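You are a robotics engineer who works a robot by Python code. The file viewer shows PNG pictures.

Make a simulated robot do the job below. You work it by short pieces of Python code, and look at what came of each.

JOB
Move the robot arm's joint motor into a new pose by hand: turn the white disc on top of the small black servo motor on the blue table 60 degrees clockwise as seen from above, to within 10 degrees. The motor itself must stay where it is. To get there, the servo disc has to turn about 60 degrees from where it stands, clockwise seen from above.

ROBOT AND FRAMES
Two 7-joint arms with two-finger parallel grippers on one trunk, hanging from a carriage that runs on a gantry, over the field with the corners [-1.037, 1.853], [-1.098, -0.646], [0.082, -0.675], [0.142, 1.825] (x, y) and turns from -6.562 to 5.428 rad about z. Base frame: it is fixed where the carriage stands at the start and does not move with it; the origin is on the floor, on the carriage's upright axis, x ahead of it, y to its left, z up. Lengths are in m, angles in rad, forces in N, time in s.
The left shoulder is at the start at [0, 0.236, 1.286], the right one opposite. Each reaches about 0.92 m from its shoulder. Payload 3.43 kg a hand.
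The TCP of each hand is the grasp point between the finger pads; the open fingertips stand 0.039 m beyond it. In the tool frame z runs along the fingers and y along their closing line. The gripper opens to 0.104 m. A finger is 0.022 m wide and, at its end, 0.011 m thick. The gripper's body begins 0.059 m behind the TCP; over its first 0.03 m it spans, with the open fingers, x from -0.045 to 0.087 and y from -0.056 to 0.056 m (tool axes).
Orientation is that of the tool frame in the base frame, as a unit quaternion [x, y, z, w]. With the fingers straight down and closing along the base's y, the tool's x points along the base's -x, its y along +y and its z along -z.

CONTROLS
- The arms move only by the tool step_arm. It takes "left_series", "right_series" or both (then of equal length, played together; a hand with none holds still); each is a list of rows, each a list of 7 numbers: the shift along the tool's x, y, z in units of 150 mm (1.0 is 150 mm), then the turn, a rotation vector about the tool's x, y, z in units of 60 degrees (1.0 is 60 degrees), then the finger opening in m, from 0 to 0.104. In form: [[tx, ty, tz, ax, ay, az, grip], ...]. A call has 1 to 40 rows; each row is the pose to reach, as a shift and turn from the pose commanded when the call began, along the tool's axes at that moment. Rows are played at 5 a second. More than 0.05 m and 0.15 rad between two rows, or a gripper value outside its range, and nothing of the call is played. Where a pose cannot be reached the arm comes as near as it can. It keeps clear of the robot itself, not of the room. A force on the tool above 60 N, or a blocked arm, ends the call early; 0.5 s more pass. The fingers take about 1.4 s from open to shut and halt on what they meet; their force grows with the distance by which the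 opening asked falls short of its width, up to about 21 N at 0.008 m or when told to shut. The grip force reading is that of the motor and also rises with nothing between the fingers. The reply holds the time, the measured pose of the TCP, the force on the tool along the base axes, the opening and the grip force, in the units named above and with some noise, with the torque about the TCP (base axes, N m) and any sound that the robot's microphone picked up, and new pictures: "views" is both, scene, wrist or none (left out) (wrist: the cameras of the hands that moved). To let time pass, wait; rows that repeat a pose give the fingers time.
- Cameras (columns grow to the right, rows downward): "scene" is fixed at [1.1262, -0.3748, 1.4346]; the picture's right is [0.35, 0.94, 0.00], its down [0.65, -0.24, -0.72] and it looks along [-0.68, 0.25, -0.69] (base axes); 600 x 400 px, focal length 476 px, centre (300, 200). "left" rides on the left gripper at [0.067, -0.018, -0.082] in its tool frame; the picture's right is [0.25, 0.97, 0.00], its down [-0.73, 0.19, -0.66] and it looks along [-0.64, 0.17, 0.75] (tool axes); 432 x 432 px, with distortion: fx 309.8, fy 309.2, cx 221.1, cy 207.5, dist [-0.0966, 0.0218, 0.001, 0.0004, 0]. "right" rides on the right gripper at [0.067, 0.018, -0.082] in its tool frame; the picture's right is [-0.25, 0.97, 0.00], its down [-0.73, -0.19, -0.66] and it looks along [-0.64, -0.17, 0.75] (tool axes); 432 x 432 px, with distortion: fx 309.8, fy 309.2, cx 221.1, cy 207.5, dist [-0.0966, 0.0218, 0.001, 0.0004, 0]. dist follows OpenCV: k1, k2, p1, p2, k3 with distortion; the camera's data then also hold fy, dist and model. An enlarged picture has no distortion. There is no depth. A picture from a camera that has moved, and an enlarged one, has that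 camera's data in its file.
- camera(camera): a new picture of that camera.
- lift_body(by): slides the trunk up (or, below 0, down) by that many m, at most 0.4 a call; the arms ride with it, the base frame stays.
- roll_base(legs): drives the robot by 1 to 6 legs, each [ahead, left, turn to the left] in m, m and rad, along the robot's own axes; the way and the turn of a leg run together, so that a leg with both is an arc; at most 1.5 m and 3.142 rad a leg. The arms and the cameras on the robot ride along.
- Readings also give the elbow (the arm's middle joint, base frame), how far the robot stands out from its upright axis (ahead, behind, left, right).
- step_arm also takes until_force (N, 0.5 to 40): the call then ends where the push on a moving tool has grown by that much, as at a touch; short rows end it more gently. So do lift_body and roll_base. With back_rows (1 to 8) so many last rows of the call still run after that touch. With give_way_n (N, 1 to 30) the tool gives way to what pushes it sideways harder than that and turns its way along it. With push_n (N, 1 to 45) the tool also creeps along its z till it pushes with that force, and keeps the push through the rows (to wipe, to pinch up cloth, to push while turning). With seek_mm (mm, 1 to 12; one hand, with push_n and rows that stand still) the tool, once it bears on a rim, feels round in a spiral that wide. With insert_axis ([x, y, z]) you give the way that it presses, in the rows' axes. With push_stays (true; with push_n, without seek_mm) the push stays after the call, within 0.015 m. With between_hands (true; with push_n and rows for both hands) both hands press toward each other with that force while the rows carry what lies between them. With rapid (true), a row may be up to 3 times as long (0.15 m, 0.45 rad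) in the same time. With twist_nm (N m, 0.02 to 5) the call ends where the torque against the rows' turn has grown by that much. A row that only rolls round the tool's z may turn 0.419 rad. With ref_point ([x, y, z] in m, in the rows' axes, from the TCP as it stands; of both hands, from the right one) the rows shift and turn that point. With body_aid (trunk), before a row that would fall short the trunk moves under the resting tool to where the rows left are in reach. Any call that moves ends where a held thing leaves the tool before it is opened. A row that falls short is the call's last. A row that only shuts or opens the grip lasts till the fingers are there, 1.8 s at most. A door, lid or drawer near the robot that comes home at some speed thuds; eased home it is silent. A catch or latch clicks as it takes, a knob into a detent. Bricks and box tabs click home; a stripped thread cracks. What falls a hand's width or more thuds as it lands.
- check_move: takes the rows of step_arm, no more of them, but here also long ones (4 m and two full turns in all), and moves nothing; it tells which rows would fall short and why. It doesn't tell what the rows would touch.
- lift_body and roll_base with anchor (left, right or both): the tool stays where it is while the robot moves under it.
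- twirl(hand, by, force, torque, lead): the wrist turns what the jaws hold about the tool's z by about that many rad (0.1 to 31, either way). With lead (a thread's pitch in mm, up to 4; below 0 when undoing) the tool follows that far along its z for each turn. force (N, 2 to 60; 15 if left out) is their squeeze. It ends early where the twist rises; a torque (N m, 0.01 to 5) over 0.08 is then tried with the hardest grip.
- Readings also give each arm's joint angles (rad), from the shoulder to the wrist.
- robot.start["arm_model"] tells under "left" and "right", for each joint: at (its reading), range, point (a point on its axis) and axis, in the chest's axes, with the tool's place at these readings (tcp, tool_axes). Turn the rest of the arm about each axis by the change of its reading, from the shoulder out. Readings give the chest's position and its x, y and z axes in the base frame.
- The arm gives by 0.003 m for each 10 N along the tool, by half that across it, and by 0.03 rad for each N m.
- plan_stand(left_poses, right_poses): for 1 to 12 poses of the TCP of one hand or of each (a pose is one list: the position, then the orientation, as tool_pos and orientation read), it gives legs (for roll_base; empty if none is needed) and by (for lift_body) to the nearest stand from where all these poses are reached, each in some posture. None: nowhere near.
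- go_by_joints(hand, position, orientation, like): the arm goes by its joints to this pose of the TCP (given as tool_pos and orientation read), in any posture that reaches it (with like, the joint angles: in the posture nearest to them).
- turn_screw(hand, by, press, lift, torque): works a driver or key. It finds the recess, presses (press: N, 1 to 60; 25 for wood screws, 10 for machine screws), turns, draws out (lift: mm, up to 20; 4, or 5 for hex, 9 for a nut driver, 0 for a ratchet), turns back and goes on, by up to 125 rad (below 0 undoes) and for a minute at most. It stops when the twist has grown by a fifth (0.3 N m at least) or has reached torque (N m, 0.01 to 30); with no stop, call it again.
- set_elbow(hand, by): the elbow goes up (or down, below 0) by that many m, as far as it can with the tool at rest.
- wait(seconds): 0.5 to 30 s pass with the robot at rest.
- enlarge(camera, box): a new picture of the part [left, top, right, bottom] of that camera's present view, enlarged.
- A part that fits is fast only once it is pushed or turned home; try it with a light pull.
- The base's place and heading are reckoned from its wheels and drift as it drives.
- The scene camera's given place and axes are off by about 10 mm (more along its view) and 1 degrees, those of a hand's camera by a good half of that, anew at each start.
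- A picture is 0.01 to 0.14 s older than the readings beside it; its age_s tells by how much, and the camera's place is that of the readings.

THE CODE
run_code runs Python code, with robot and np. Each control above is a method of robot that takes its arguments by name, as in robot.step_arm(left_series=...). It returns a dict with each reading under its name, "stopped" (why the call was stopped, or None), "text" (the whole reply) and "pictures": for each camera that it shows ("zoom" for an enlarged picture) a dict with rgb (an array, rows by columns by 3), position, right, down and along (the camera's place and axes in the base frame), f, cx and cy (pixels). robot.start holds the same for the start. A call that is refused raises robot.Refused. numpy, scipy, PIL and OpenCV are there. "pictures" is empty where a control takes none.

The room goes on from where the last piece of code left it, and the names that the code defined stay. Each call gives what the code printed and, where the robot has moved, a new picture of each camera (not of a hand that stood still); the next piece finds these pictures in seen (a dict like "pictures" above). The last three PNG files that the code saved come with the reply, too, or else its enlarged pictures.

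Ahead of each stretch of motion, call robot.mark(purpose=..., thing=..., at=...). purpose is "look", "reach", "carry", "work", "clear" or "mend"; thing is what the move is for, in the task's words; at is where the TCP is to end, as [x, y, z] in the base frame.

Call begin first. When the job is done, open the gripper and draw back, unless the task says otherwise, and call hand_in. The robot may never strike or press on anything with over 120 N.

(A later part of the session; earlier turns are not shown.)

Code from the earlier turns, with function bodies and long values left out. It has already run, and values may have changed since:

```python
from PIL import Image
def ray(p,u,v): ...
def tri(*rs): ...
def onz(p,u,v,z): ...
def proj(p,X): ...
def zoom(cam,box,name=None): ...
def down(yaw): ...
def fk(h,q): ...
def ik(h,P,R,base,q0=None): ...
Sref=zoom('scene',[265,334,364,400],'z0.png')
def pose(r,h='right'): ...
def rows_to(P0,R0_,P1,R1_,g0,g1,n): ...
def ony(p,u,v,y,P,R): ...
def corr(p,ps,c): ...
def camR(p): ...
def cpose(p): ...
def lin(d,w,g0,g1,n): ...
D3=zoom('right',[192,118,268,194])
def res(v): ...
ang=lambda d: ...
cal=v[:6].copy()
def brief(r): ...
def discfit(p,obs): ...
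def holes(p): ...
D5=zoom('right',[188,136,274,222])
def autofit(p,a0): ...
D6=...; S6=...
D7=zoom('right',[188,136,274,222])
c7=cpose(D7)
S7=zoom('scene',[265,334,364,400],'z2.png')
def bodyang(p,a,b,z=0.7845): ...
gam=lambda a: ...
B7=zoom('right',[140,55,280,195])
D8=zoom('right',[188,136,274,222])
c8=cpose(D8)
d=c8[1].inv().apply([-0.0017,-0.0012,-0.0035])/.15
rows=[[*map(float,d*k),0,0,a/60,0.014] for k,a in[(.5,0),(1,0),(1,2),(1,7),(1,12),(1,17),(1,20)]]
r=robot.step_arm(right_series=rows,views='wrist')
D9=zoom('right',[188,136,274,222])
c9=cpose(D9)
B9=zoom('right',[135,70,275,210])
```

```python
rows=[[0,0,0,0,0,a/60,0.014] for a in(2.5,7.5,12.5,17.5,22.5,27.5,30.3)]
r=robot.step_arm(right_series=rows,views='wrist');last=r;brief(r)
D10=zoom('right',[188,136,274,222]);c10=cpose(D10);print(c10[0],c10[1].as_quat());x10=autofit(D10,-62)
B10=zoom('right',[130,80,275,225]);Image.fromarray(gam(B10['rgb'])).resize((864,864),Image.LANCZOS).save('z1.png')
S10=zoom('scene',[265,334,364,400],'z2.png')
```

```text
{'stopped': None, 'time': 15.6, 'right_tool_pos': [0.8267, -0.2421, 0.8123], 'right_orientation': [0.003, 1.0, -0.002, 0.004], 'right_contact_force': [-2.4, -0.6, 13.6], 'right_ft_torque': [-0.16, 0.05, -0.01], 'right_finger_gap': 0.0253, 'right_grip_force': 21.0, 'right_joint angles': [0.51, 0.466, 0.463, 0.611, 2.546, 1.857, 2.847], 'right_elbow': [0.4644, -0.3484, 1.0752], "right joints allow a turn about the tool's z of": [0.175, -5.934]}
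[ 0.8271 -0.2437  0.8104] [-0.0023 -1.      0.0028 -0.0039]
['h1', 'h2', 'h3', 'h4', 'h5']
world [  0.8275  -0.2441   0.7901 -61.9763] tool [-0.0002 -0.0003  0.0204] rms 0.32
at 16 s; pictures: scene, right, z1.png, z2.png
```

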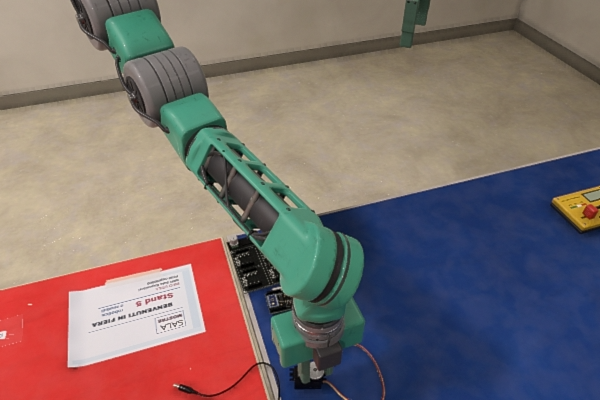

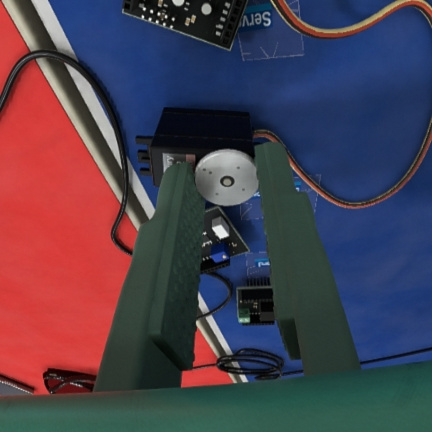

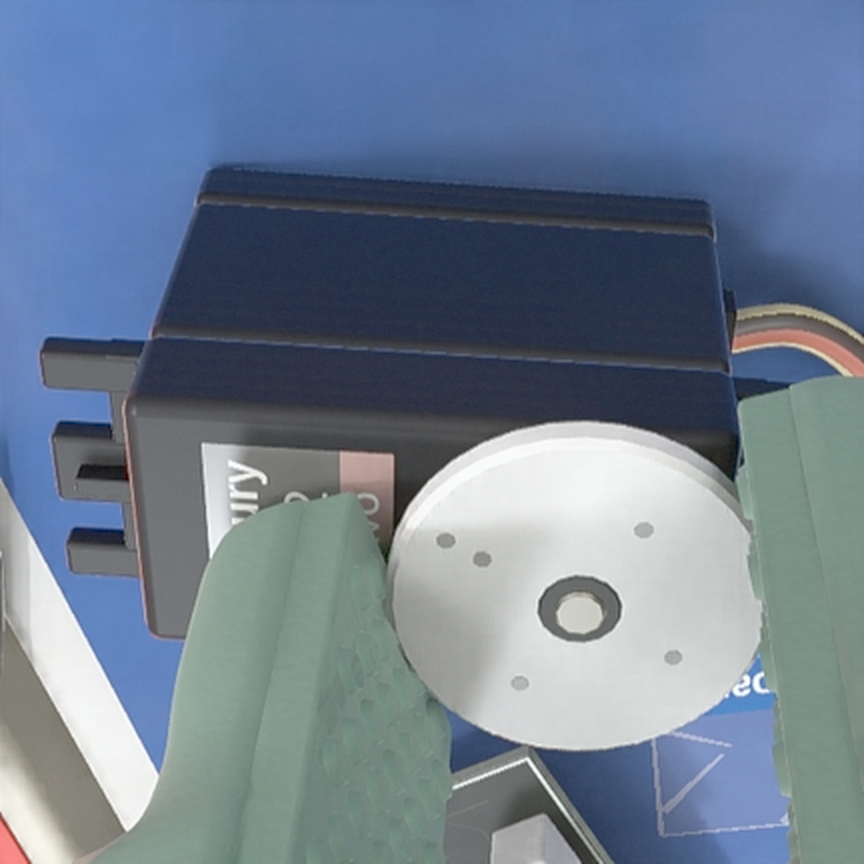

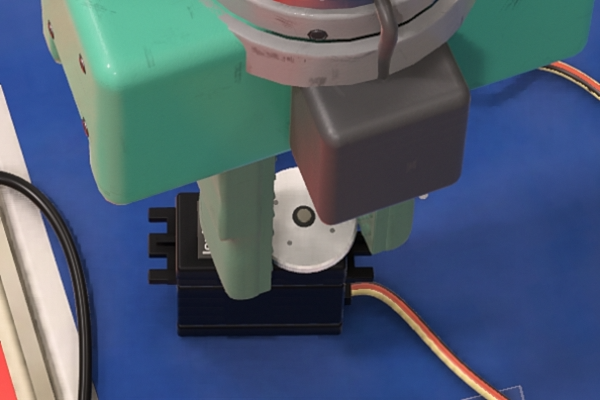

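```python
def edge(p,a,b,z):
    pc=corr(p,cpose(p),cal);return round(ang(onz(pc,b[0]/2,b[1]/2,z)-onz(pc,a[0]/2,a[1]/2,z)),2)
print('case direction',edge(B10,(160,335),(725,368),.776),edge(B9,(255,217),(730,497),.776))
robot.mark(purpose='clear',thing='white disc on the servo motor',at=[0.827,-0.243,0.811])
d=c10[1].inv().apply([0.0032,0.0014,0.0097])
r=robot.step_arm(right_series=lin(d,[0,0,0],.014,.014,3),views='wrist');last=r;brief(r)
D11=zoom('right',[188,136,274,222]);c11=cpose(D11);print(c11[0],c11[1].as_quat());x11=autofit(D11,-62)
S11=zoom('scene',[265,334,364,400],'z2.png')
```

```text
case direction 70.81 71.86
{'stopped': None, 'time': 16.7, 'right_tool_pos': [0.8244, -0.2417, 0.8124], 'right_orientation': [0.003, 1.0, 0.0, 0.0], 'right_contact_force': [0.2, -0.1, -0.9], 'right_ft_torque': [0.01, 0.05, -0.02], 'right_finger_gap': 0.0253, 'right_grip_force': 20.5, 'right_joint angles': [0.51, 0.464, 0.466, 0.613, 2.545, 1.871, 2.84], 'right_elbow': [0.4644, -0.3484, 1.0752], "right joints allow a turn about the tool's z of": [0.175, -5.934]}
[ 0.8243 -0.2427  0.8113] [-0.0037 -1.      0.0003  0.0005]
['h1', 'h2', 'h3', 'h4', 'h5']
world [  0.8243  -0.243    0.7911 -62.2568] tool [-0.0001 -0.0003  0.0202] rms 0.28
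at 17 s; pictures: scene, z2.png
```

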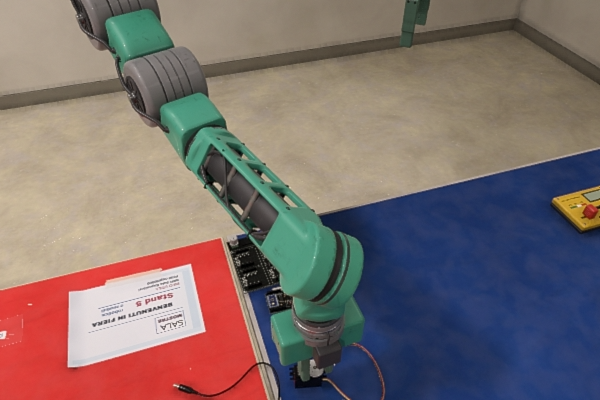

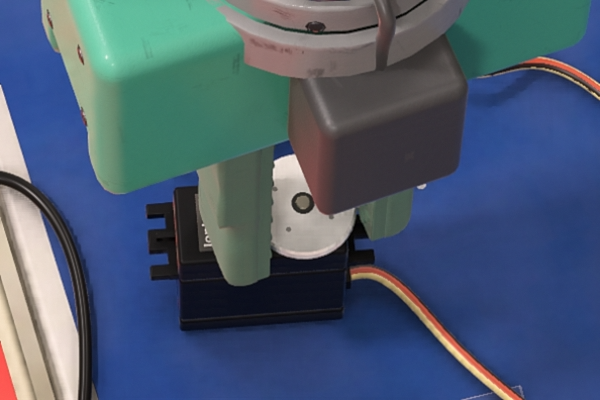

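```python
Image.fromarray(np.vstack([gam(p['rgb'][170:350,120:420]) for p in(Sref,S11)])).resize((900,1080),Image.LANCZOS).save('z0.png')
B11=zoom('right',[130,80,275,225]);Image.fromarray(gam(B11['rgb'])).resize((864,864),Image.LANCZOS).save('z1.png')
```

```text
at 17 s; pictures: z0.png, z1.png
```

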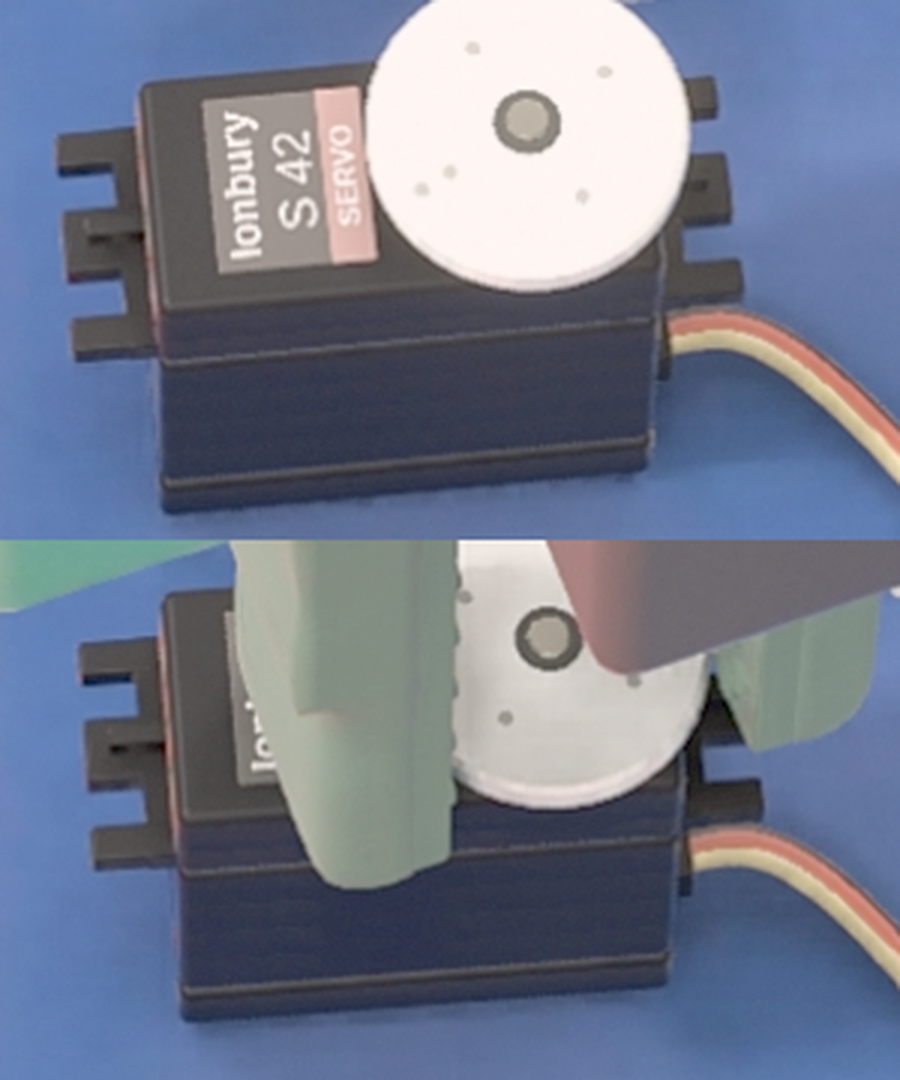

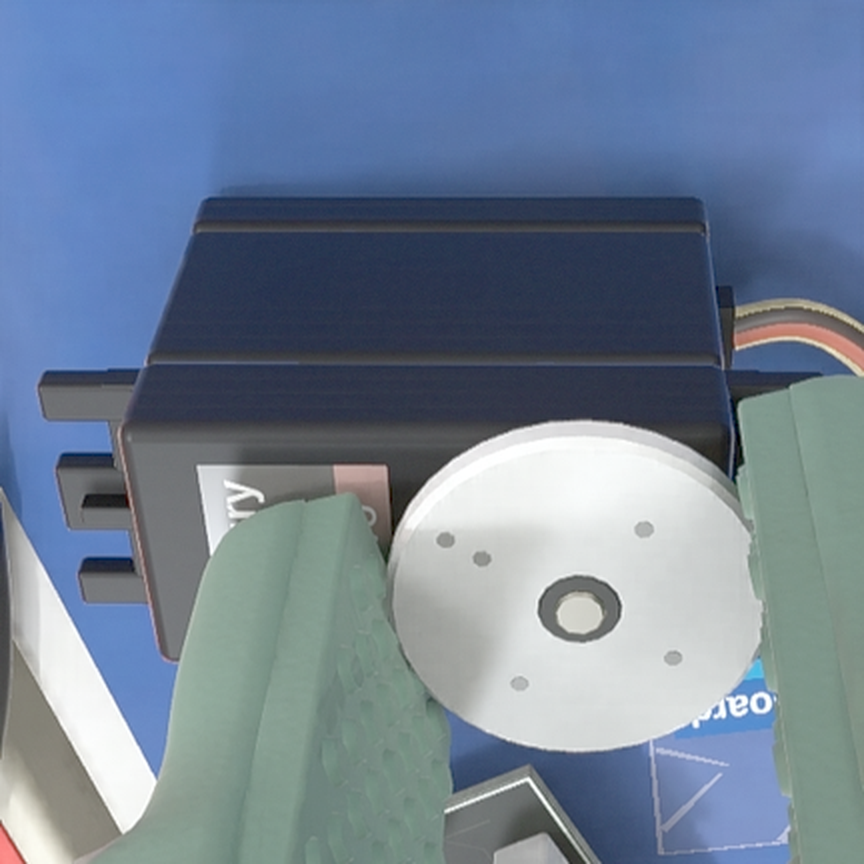

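```python
print('case direction',edge(B11,(152,361),(720,361),.776))
robot.mark(purpose='clear',thing='white disc on the servo motor',at=[0.785,-0.243,0.945])
path=[((0,0,0),.033),((0,0,.004),.034),((0,0,.016),.040),((-.003,0,.040),.050),((-.011,0,.072),.062),((-.023,0,.104),.074),((-.035,0,.126),.086),((-.04,0,.134),.095)]
rows=[[*map(float,c11[1].inv().apply(p)/.15),0,0,0,g] for p,g in path]
r=robot.step_arm(right_series=rows,views='both');last=r;print(r['text'])
S12=zoom('scene',[265,334,364,400])
Image.fromarray(np.vstack([p['rgb'][150:350,120:420] for p in(Sref,S12)])).resize((900,1200),Image.LANCZOS).save('z0.png')
print(holes(Sref),holes(S12),sep='\n')
```

```text
case direction 74.28
time: 19.6
left_tool_pos: [0.3359, 0.1537, 1.0655]
left_orientation: [-0.388, 0.922, 0.0, 0.0]
left_contact_force: [-0.7, 0.7, -0.1]
left_ft_torque: [-0.03, 0.01, 0.01]
left_finger_gap: 0.1039
left_grip_force: 0.0
left_joint angles: [-0.288, -0.185, 1.583, 0.661, 1.848, 2.859, 2.136]
left_elbow: [0.0302, -0.0131, 1.1364]
right_tool_pos: [0.7834, -0.242, 0.9462]
right_orientation: [0.002, 1.0, 0.0, -0.001]
right_contact_force: [0.3, -0.1, -0.1]
right_ft_torque: [-0.04, -0.01, 0.02]
right_finger_gap: 0.0948
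right_grip_force: 0.0
right_joint angles: [0.489, 0.185, 0.911, 0.77, 2.246, 2.381, 2.56]
right_elbow: [0.4305, -0.3529, 1.0885]
right joints allow a turn about the tool's z of: [0.524, -5.76]
trunk travel left (down, up): [-0.299, 0.341]
robot x, y, heading: [0.0779, -0.2451, 0.797]
stands out: [0.553, 0.102, 0.324, 0.558]
chest position: [0.0809, -0.2484, 1.2871]
chest axes: [[0.6981, 0.716, 0.0], [-0.716, 0.6981, 0.0], [0.0, 0.0, 1.0]]
[(array([277.2, 185.6]), 16), (array([321. , 193.5]), 16)]
[(array([272. , 183.5]), 16), (array([282. , 188.5]), 16)]
at 20 s; pictures: scene, right, z0.png
```

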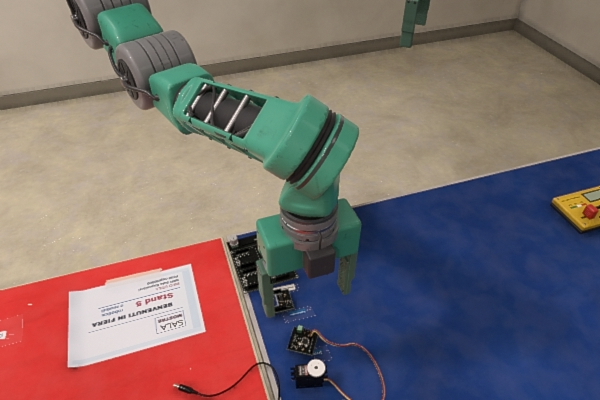

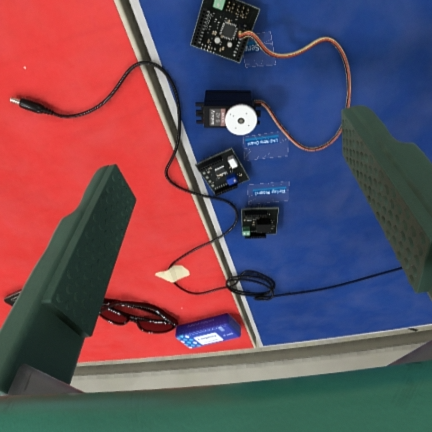

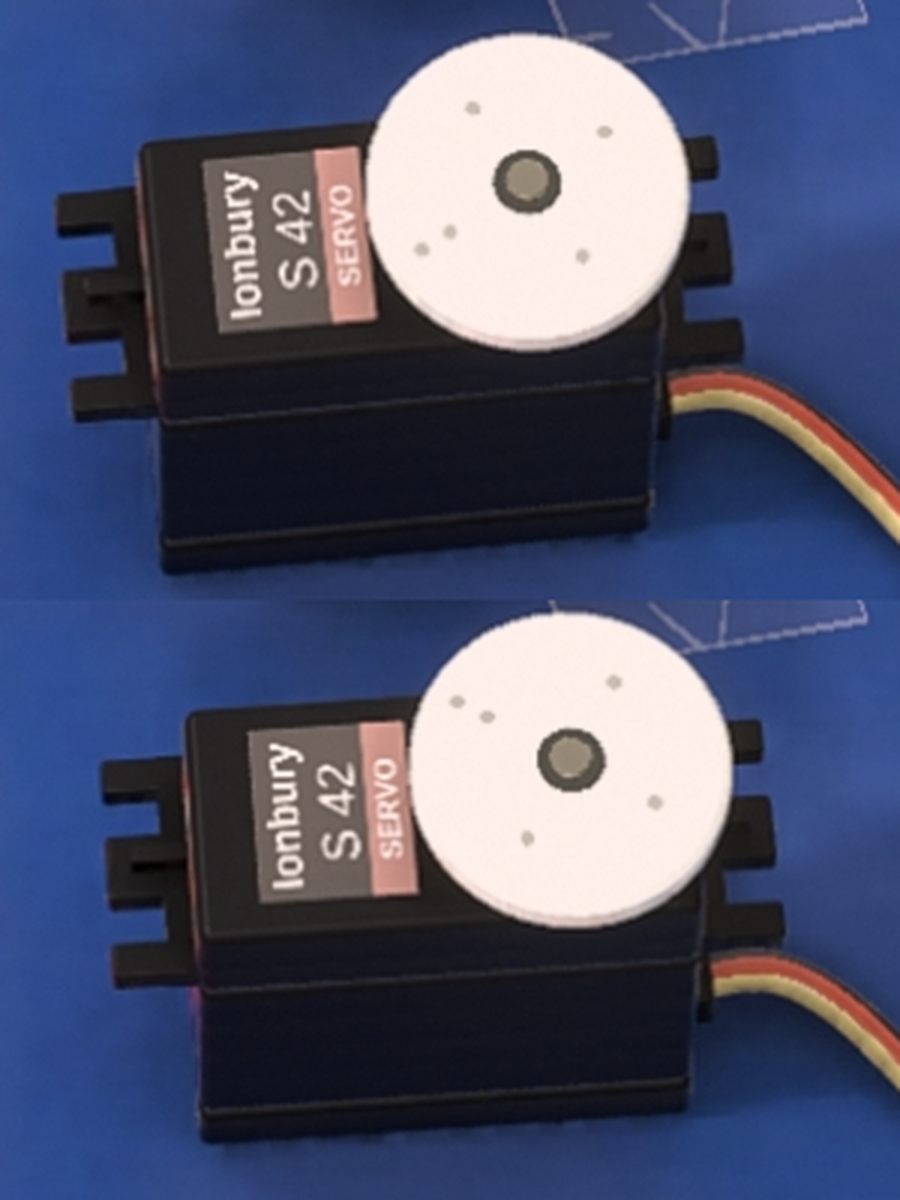

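```python
f=lambda u,v,z=.791:onz(Sref,120+u/3,150+(v%600)/3,z)
dd=ang(f(457,701)-f(655,802))-ang(f(422,249)-f(604,131))
db=ang(f(695,957,.776)-f(205,993,.776))-ang(f(652,380,.776)-f(165,425,.776))
print('disc',dd,'case',db,'disc on case',dd-db,'shift',f(571,759)-f(526,181))
```

```text
disc -62.570620268625945 case -1.1015558899608777 disc on case -61.46906437866507 shift [-0.0005  0.004   0.    ]
at 20 s; pictures: none, as the robot has not moved
```

Request:
hand_in()

```text
Handed in.
```

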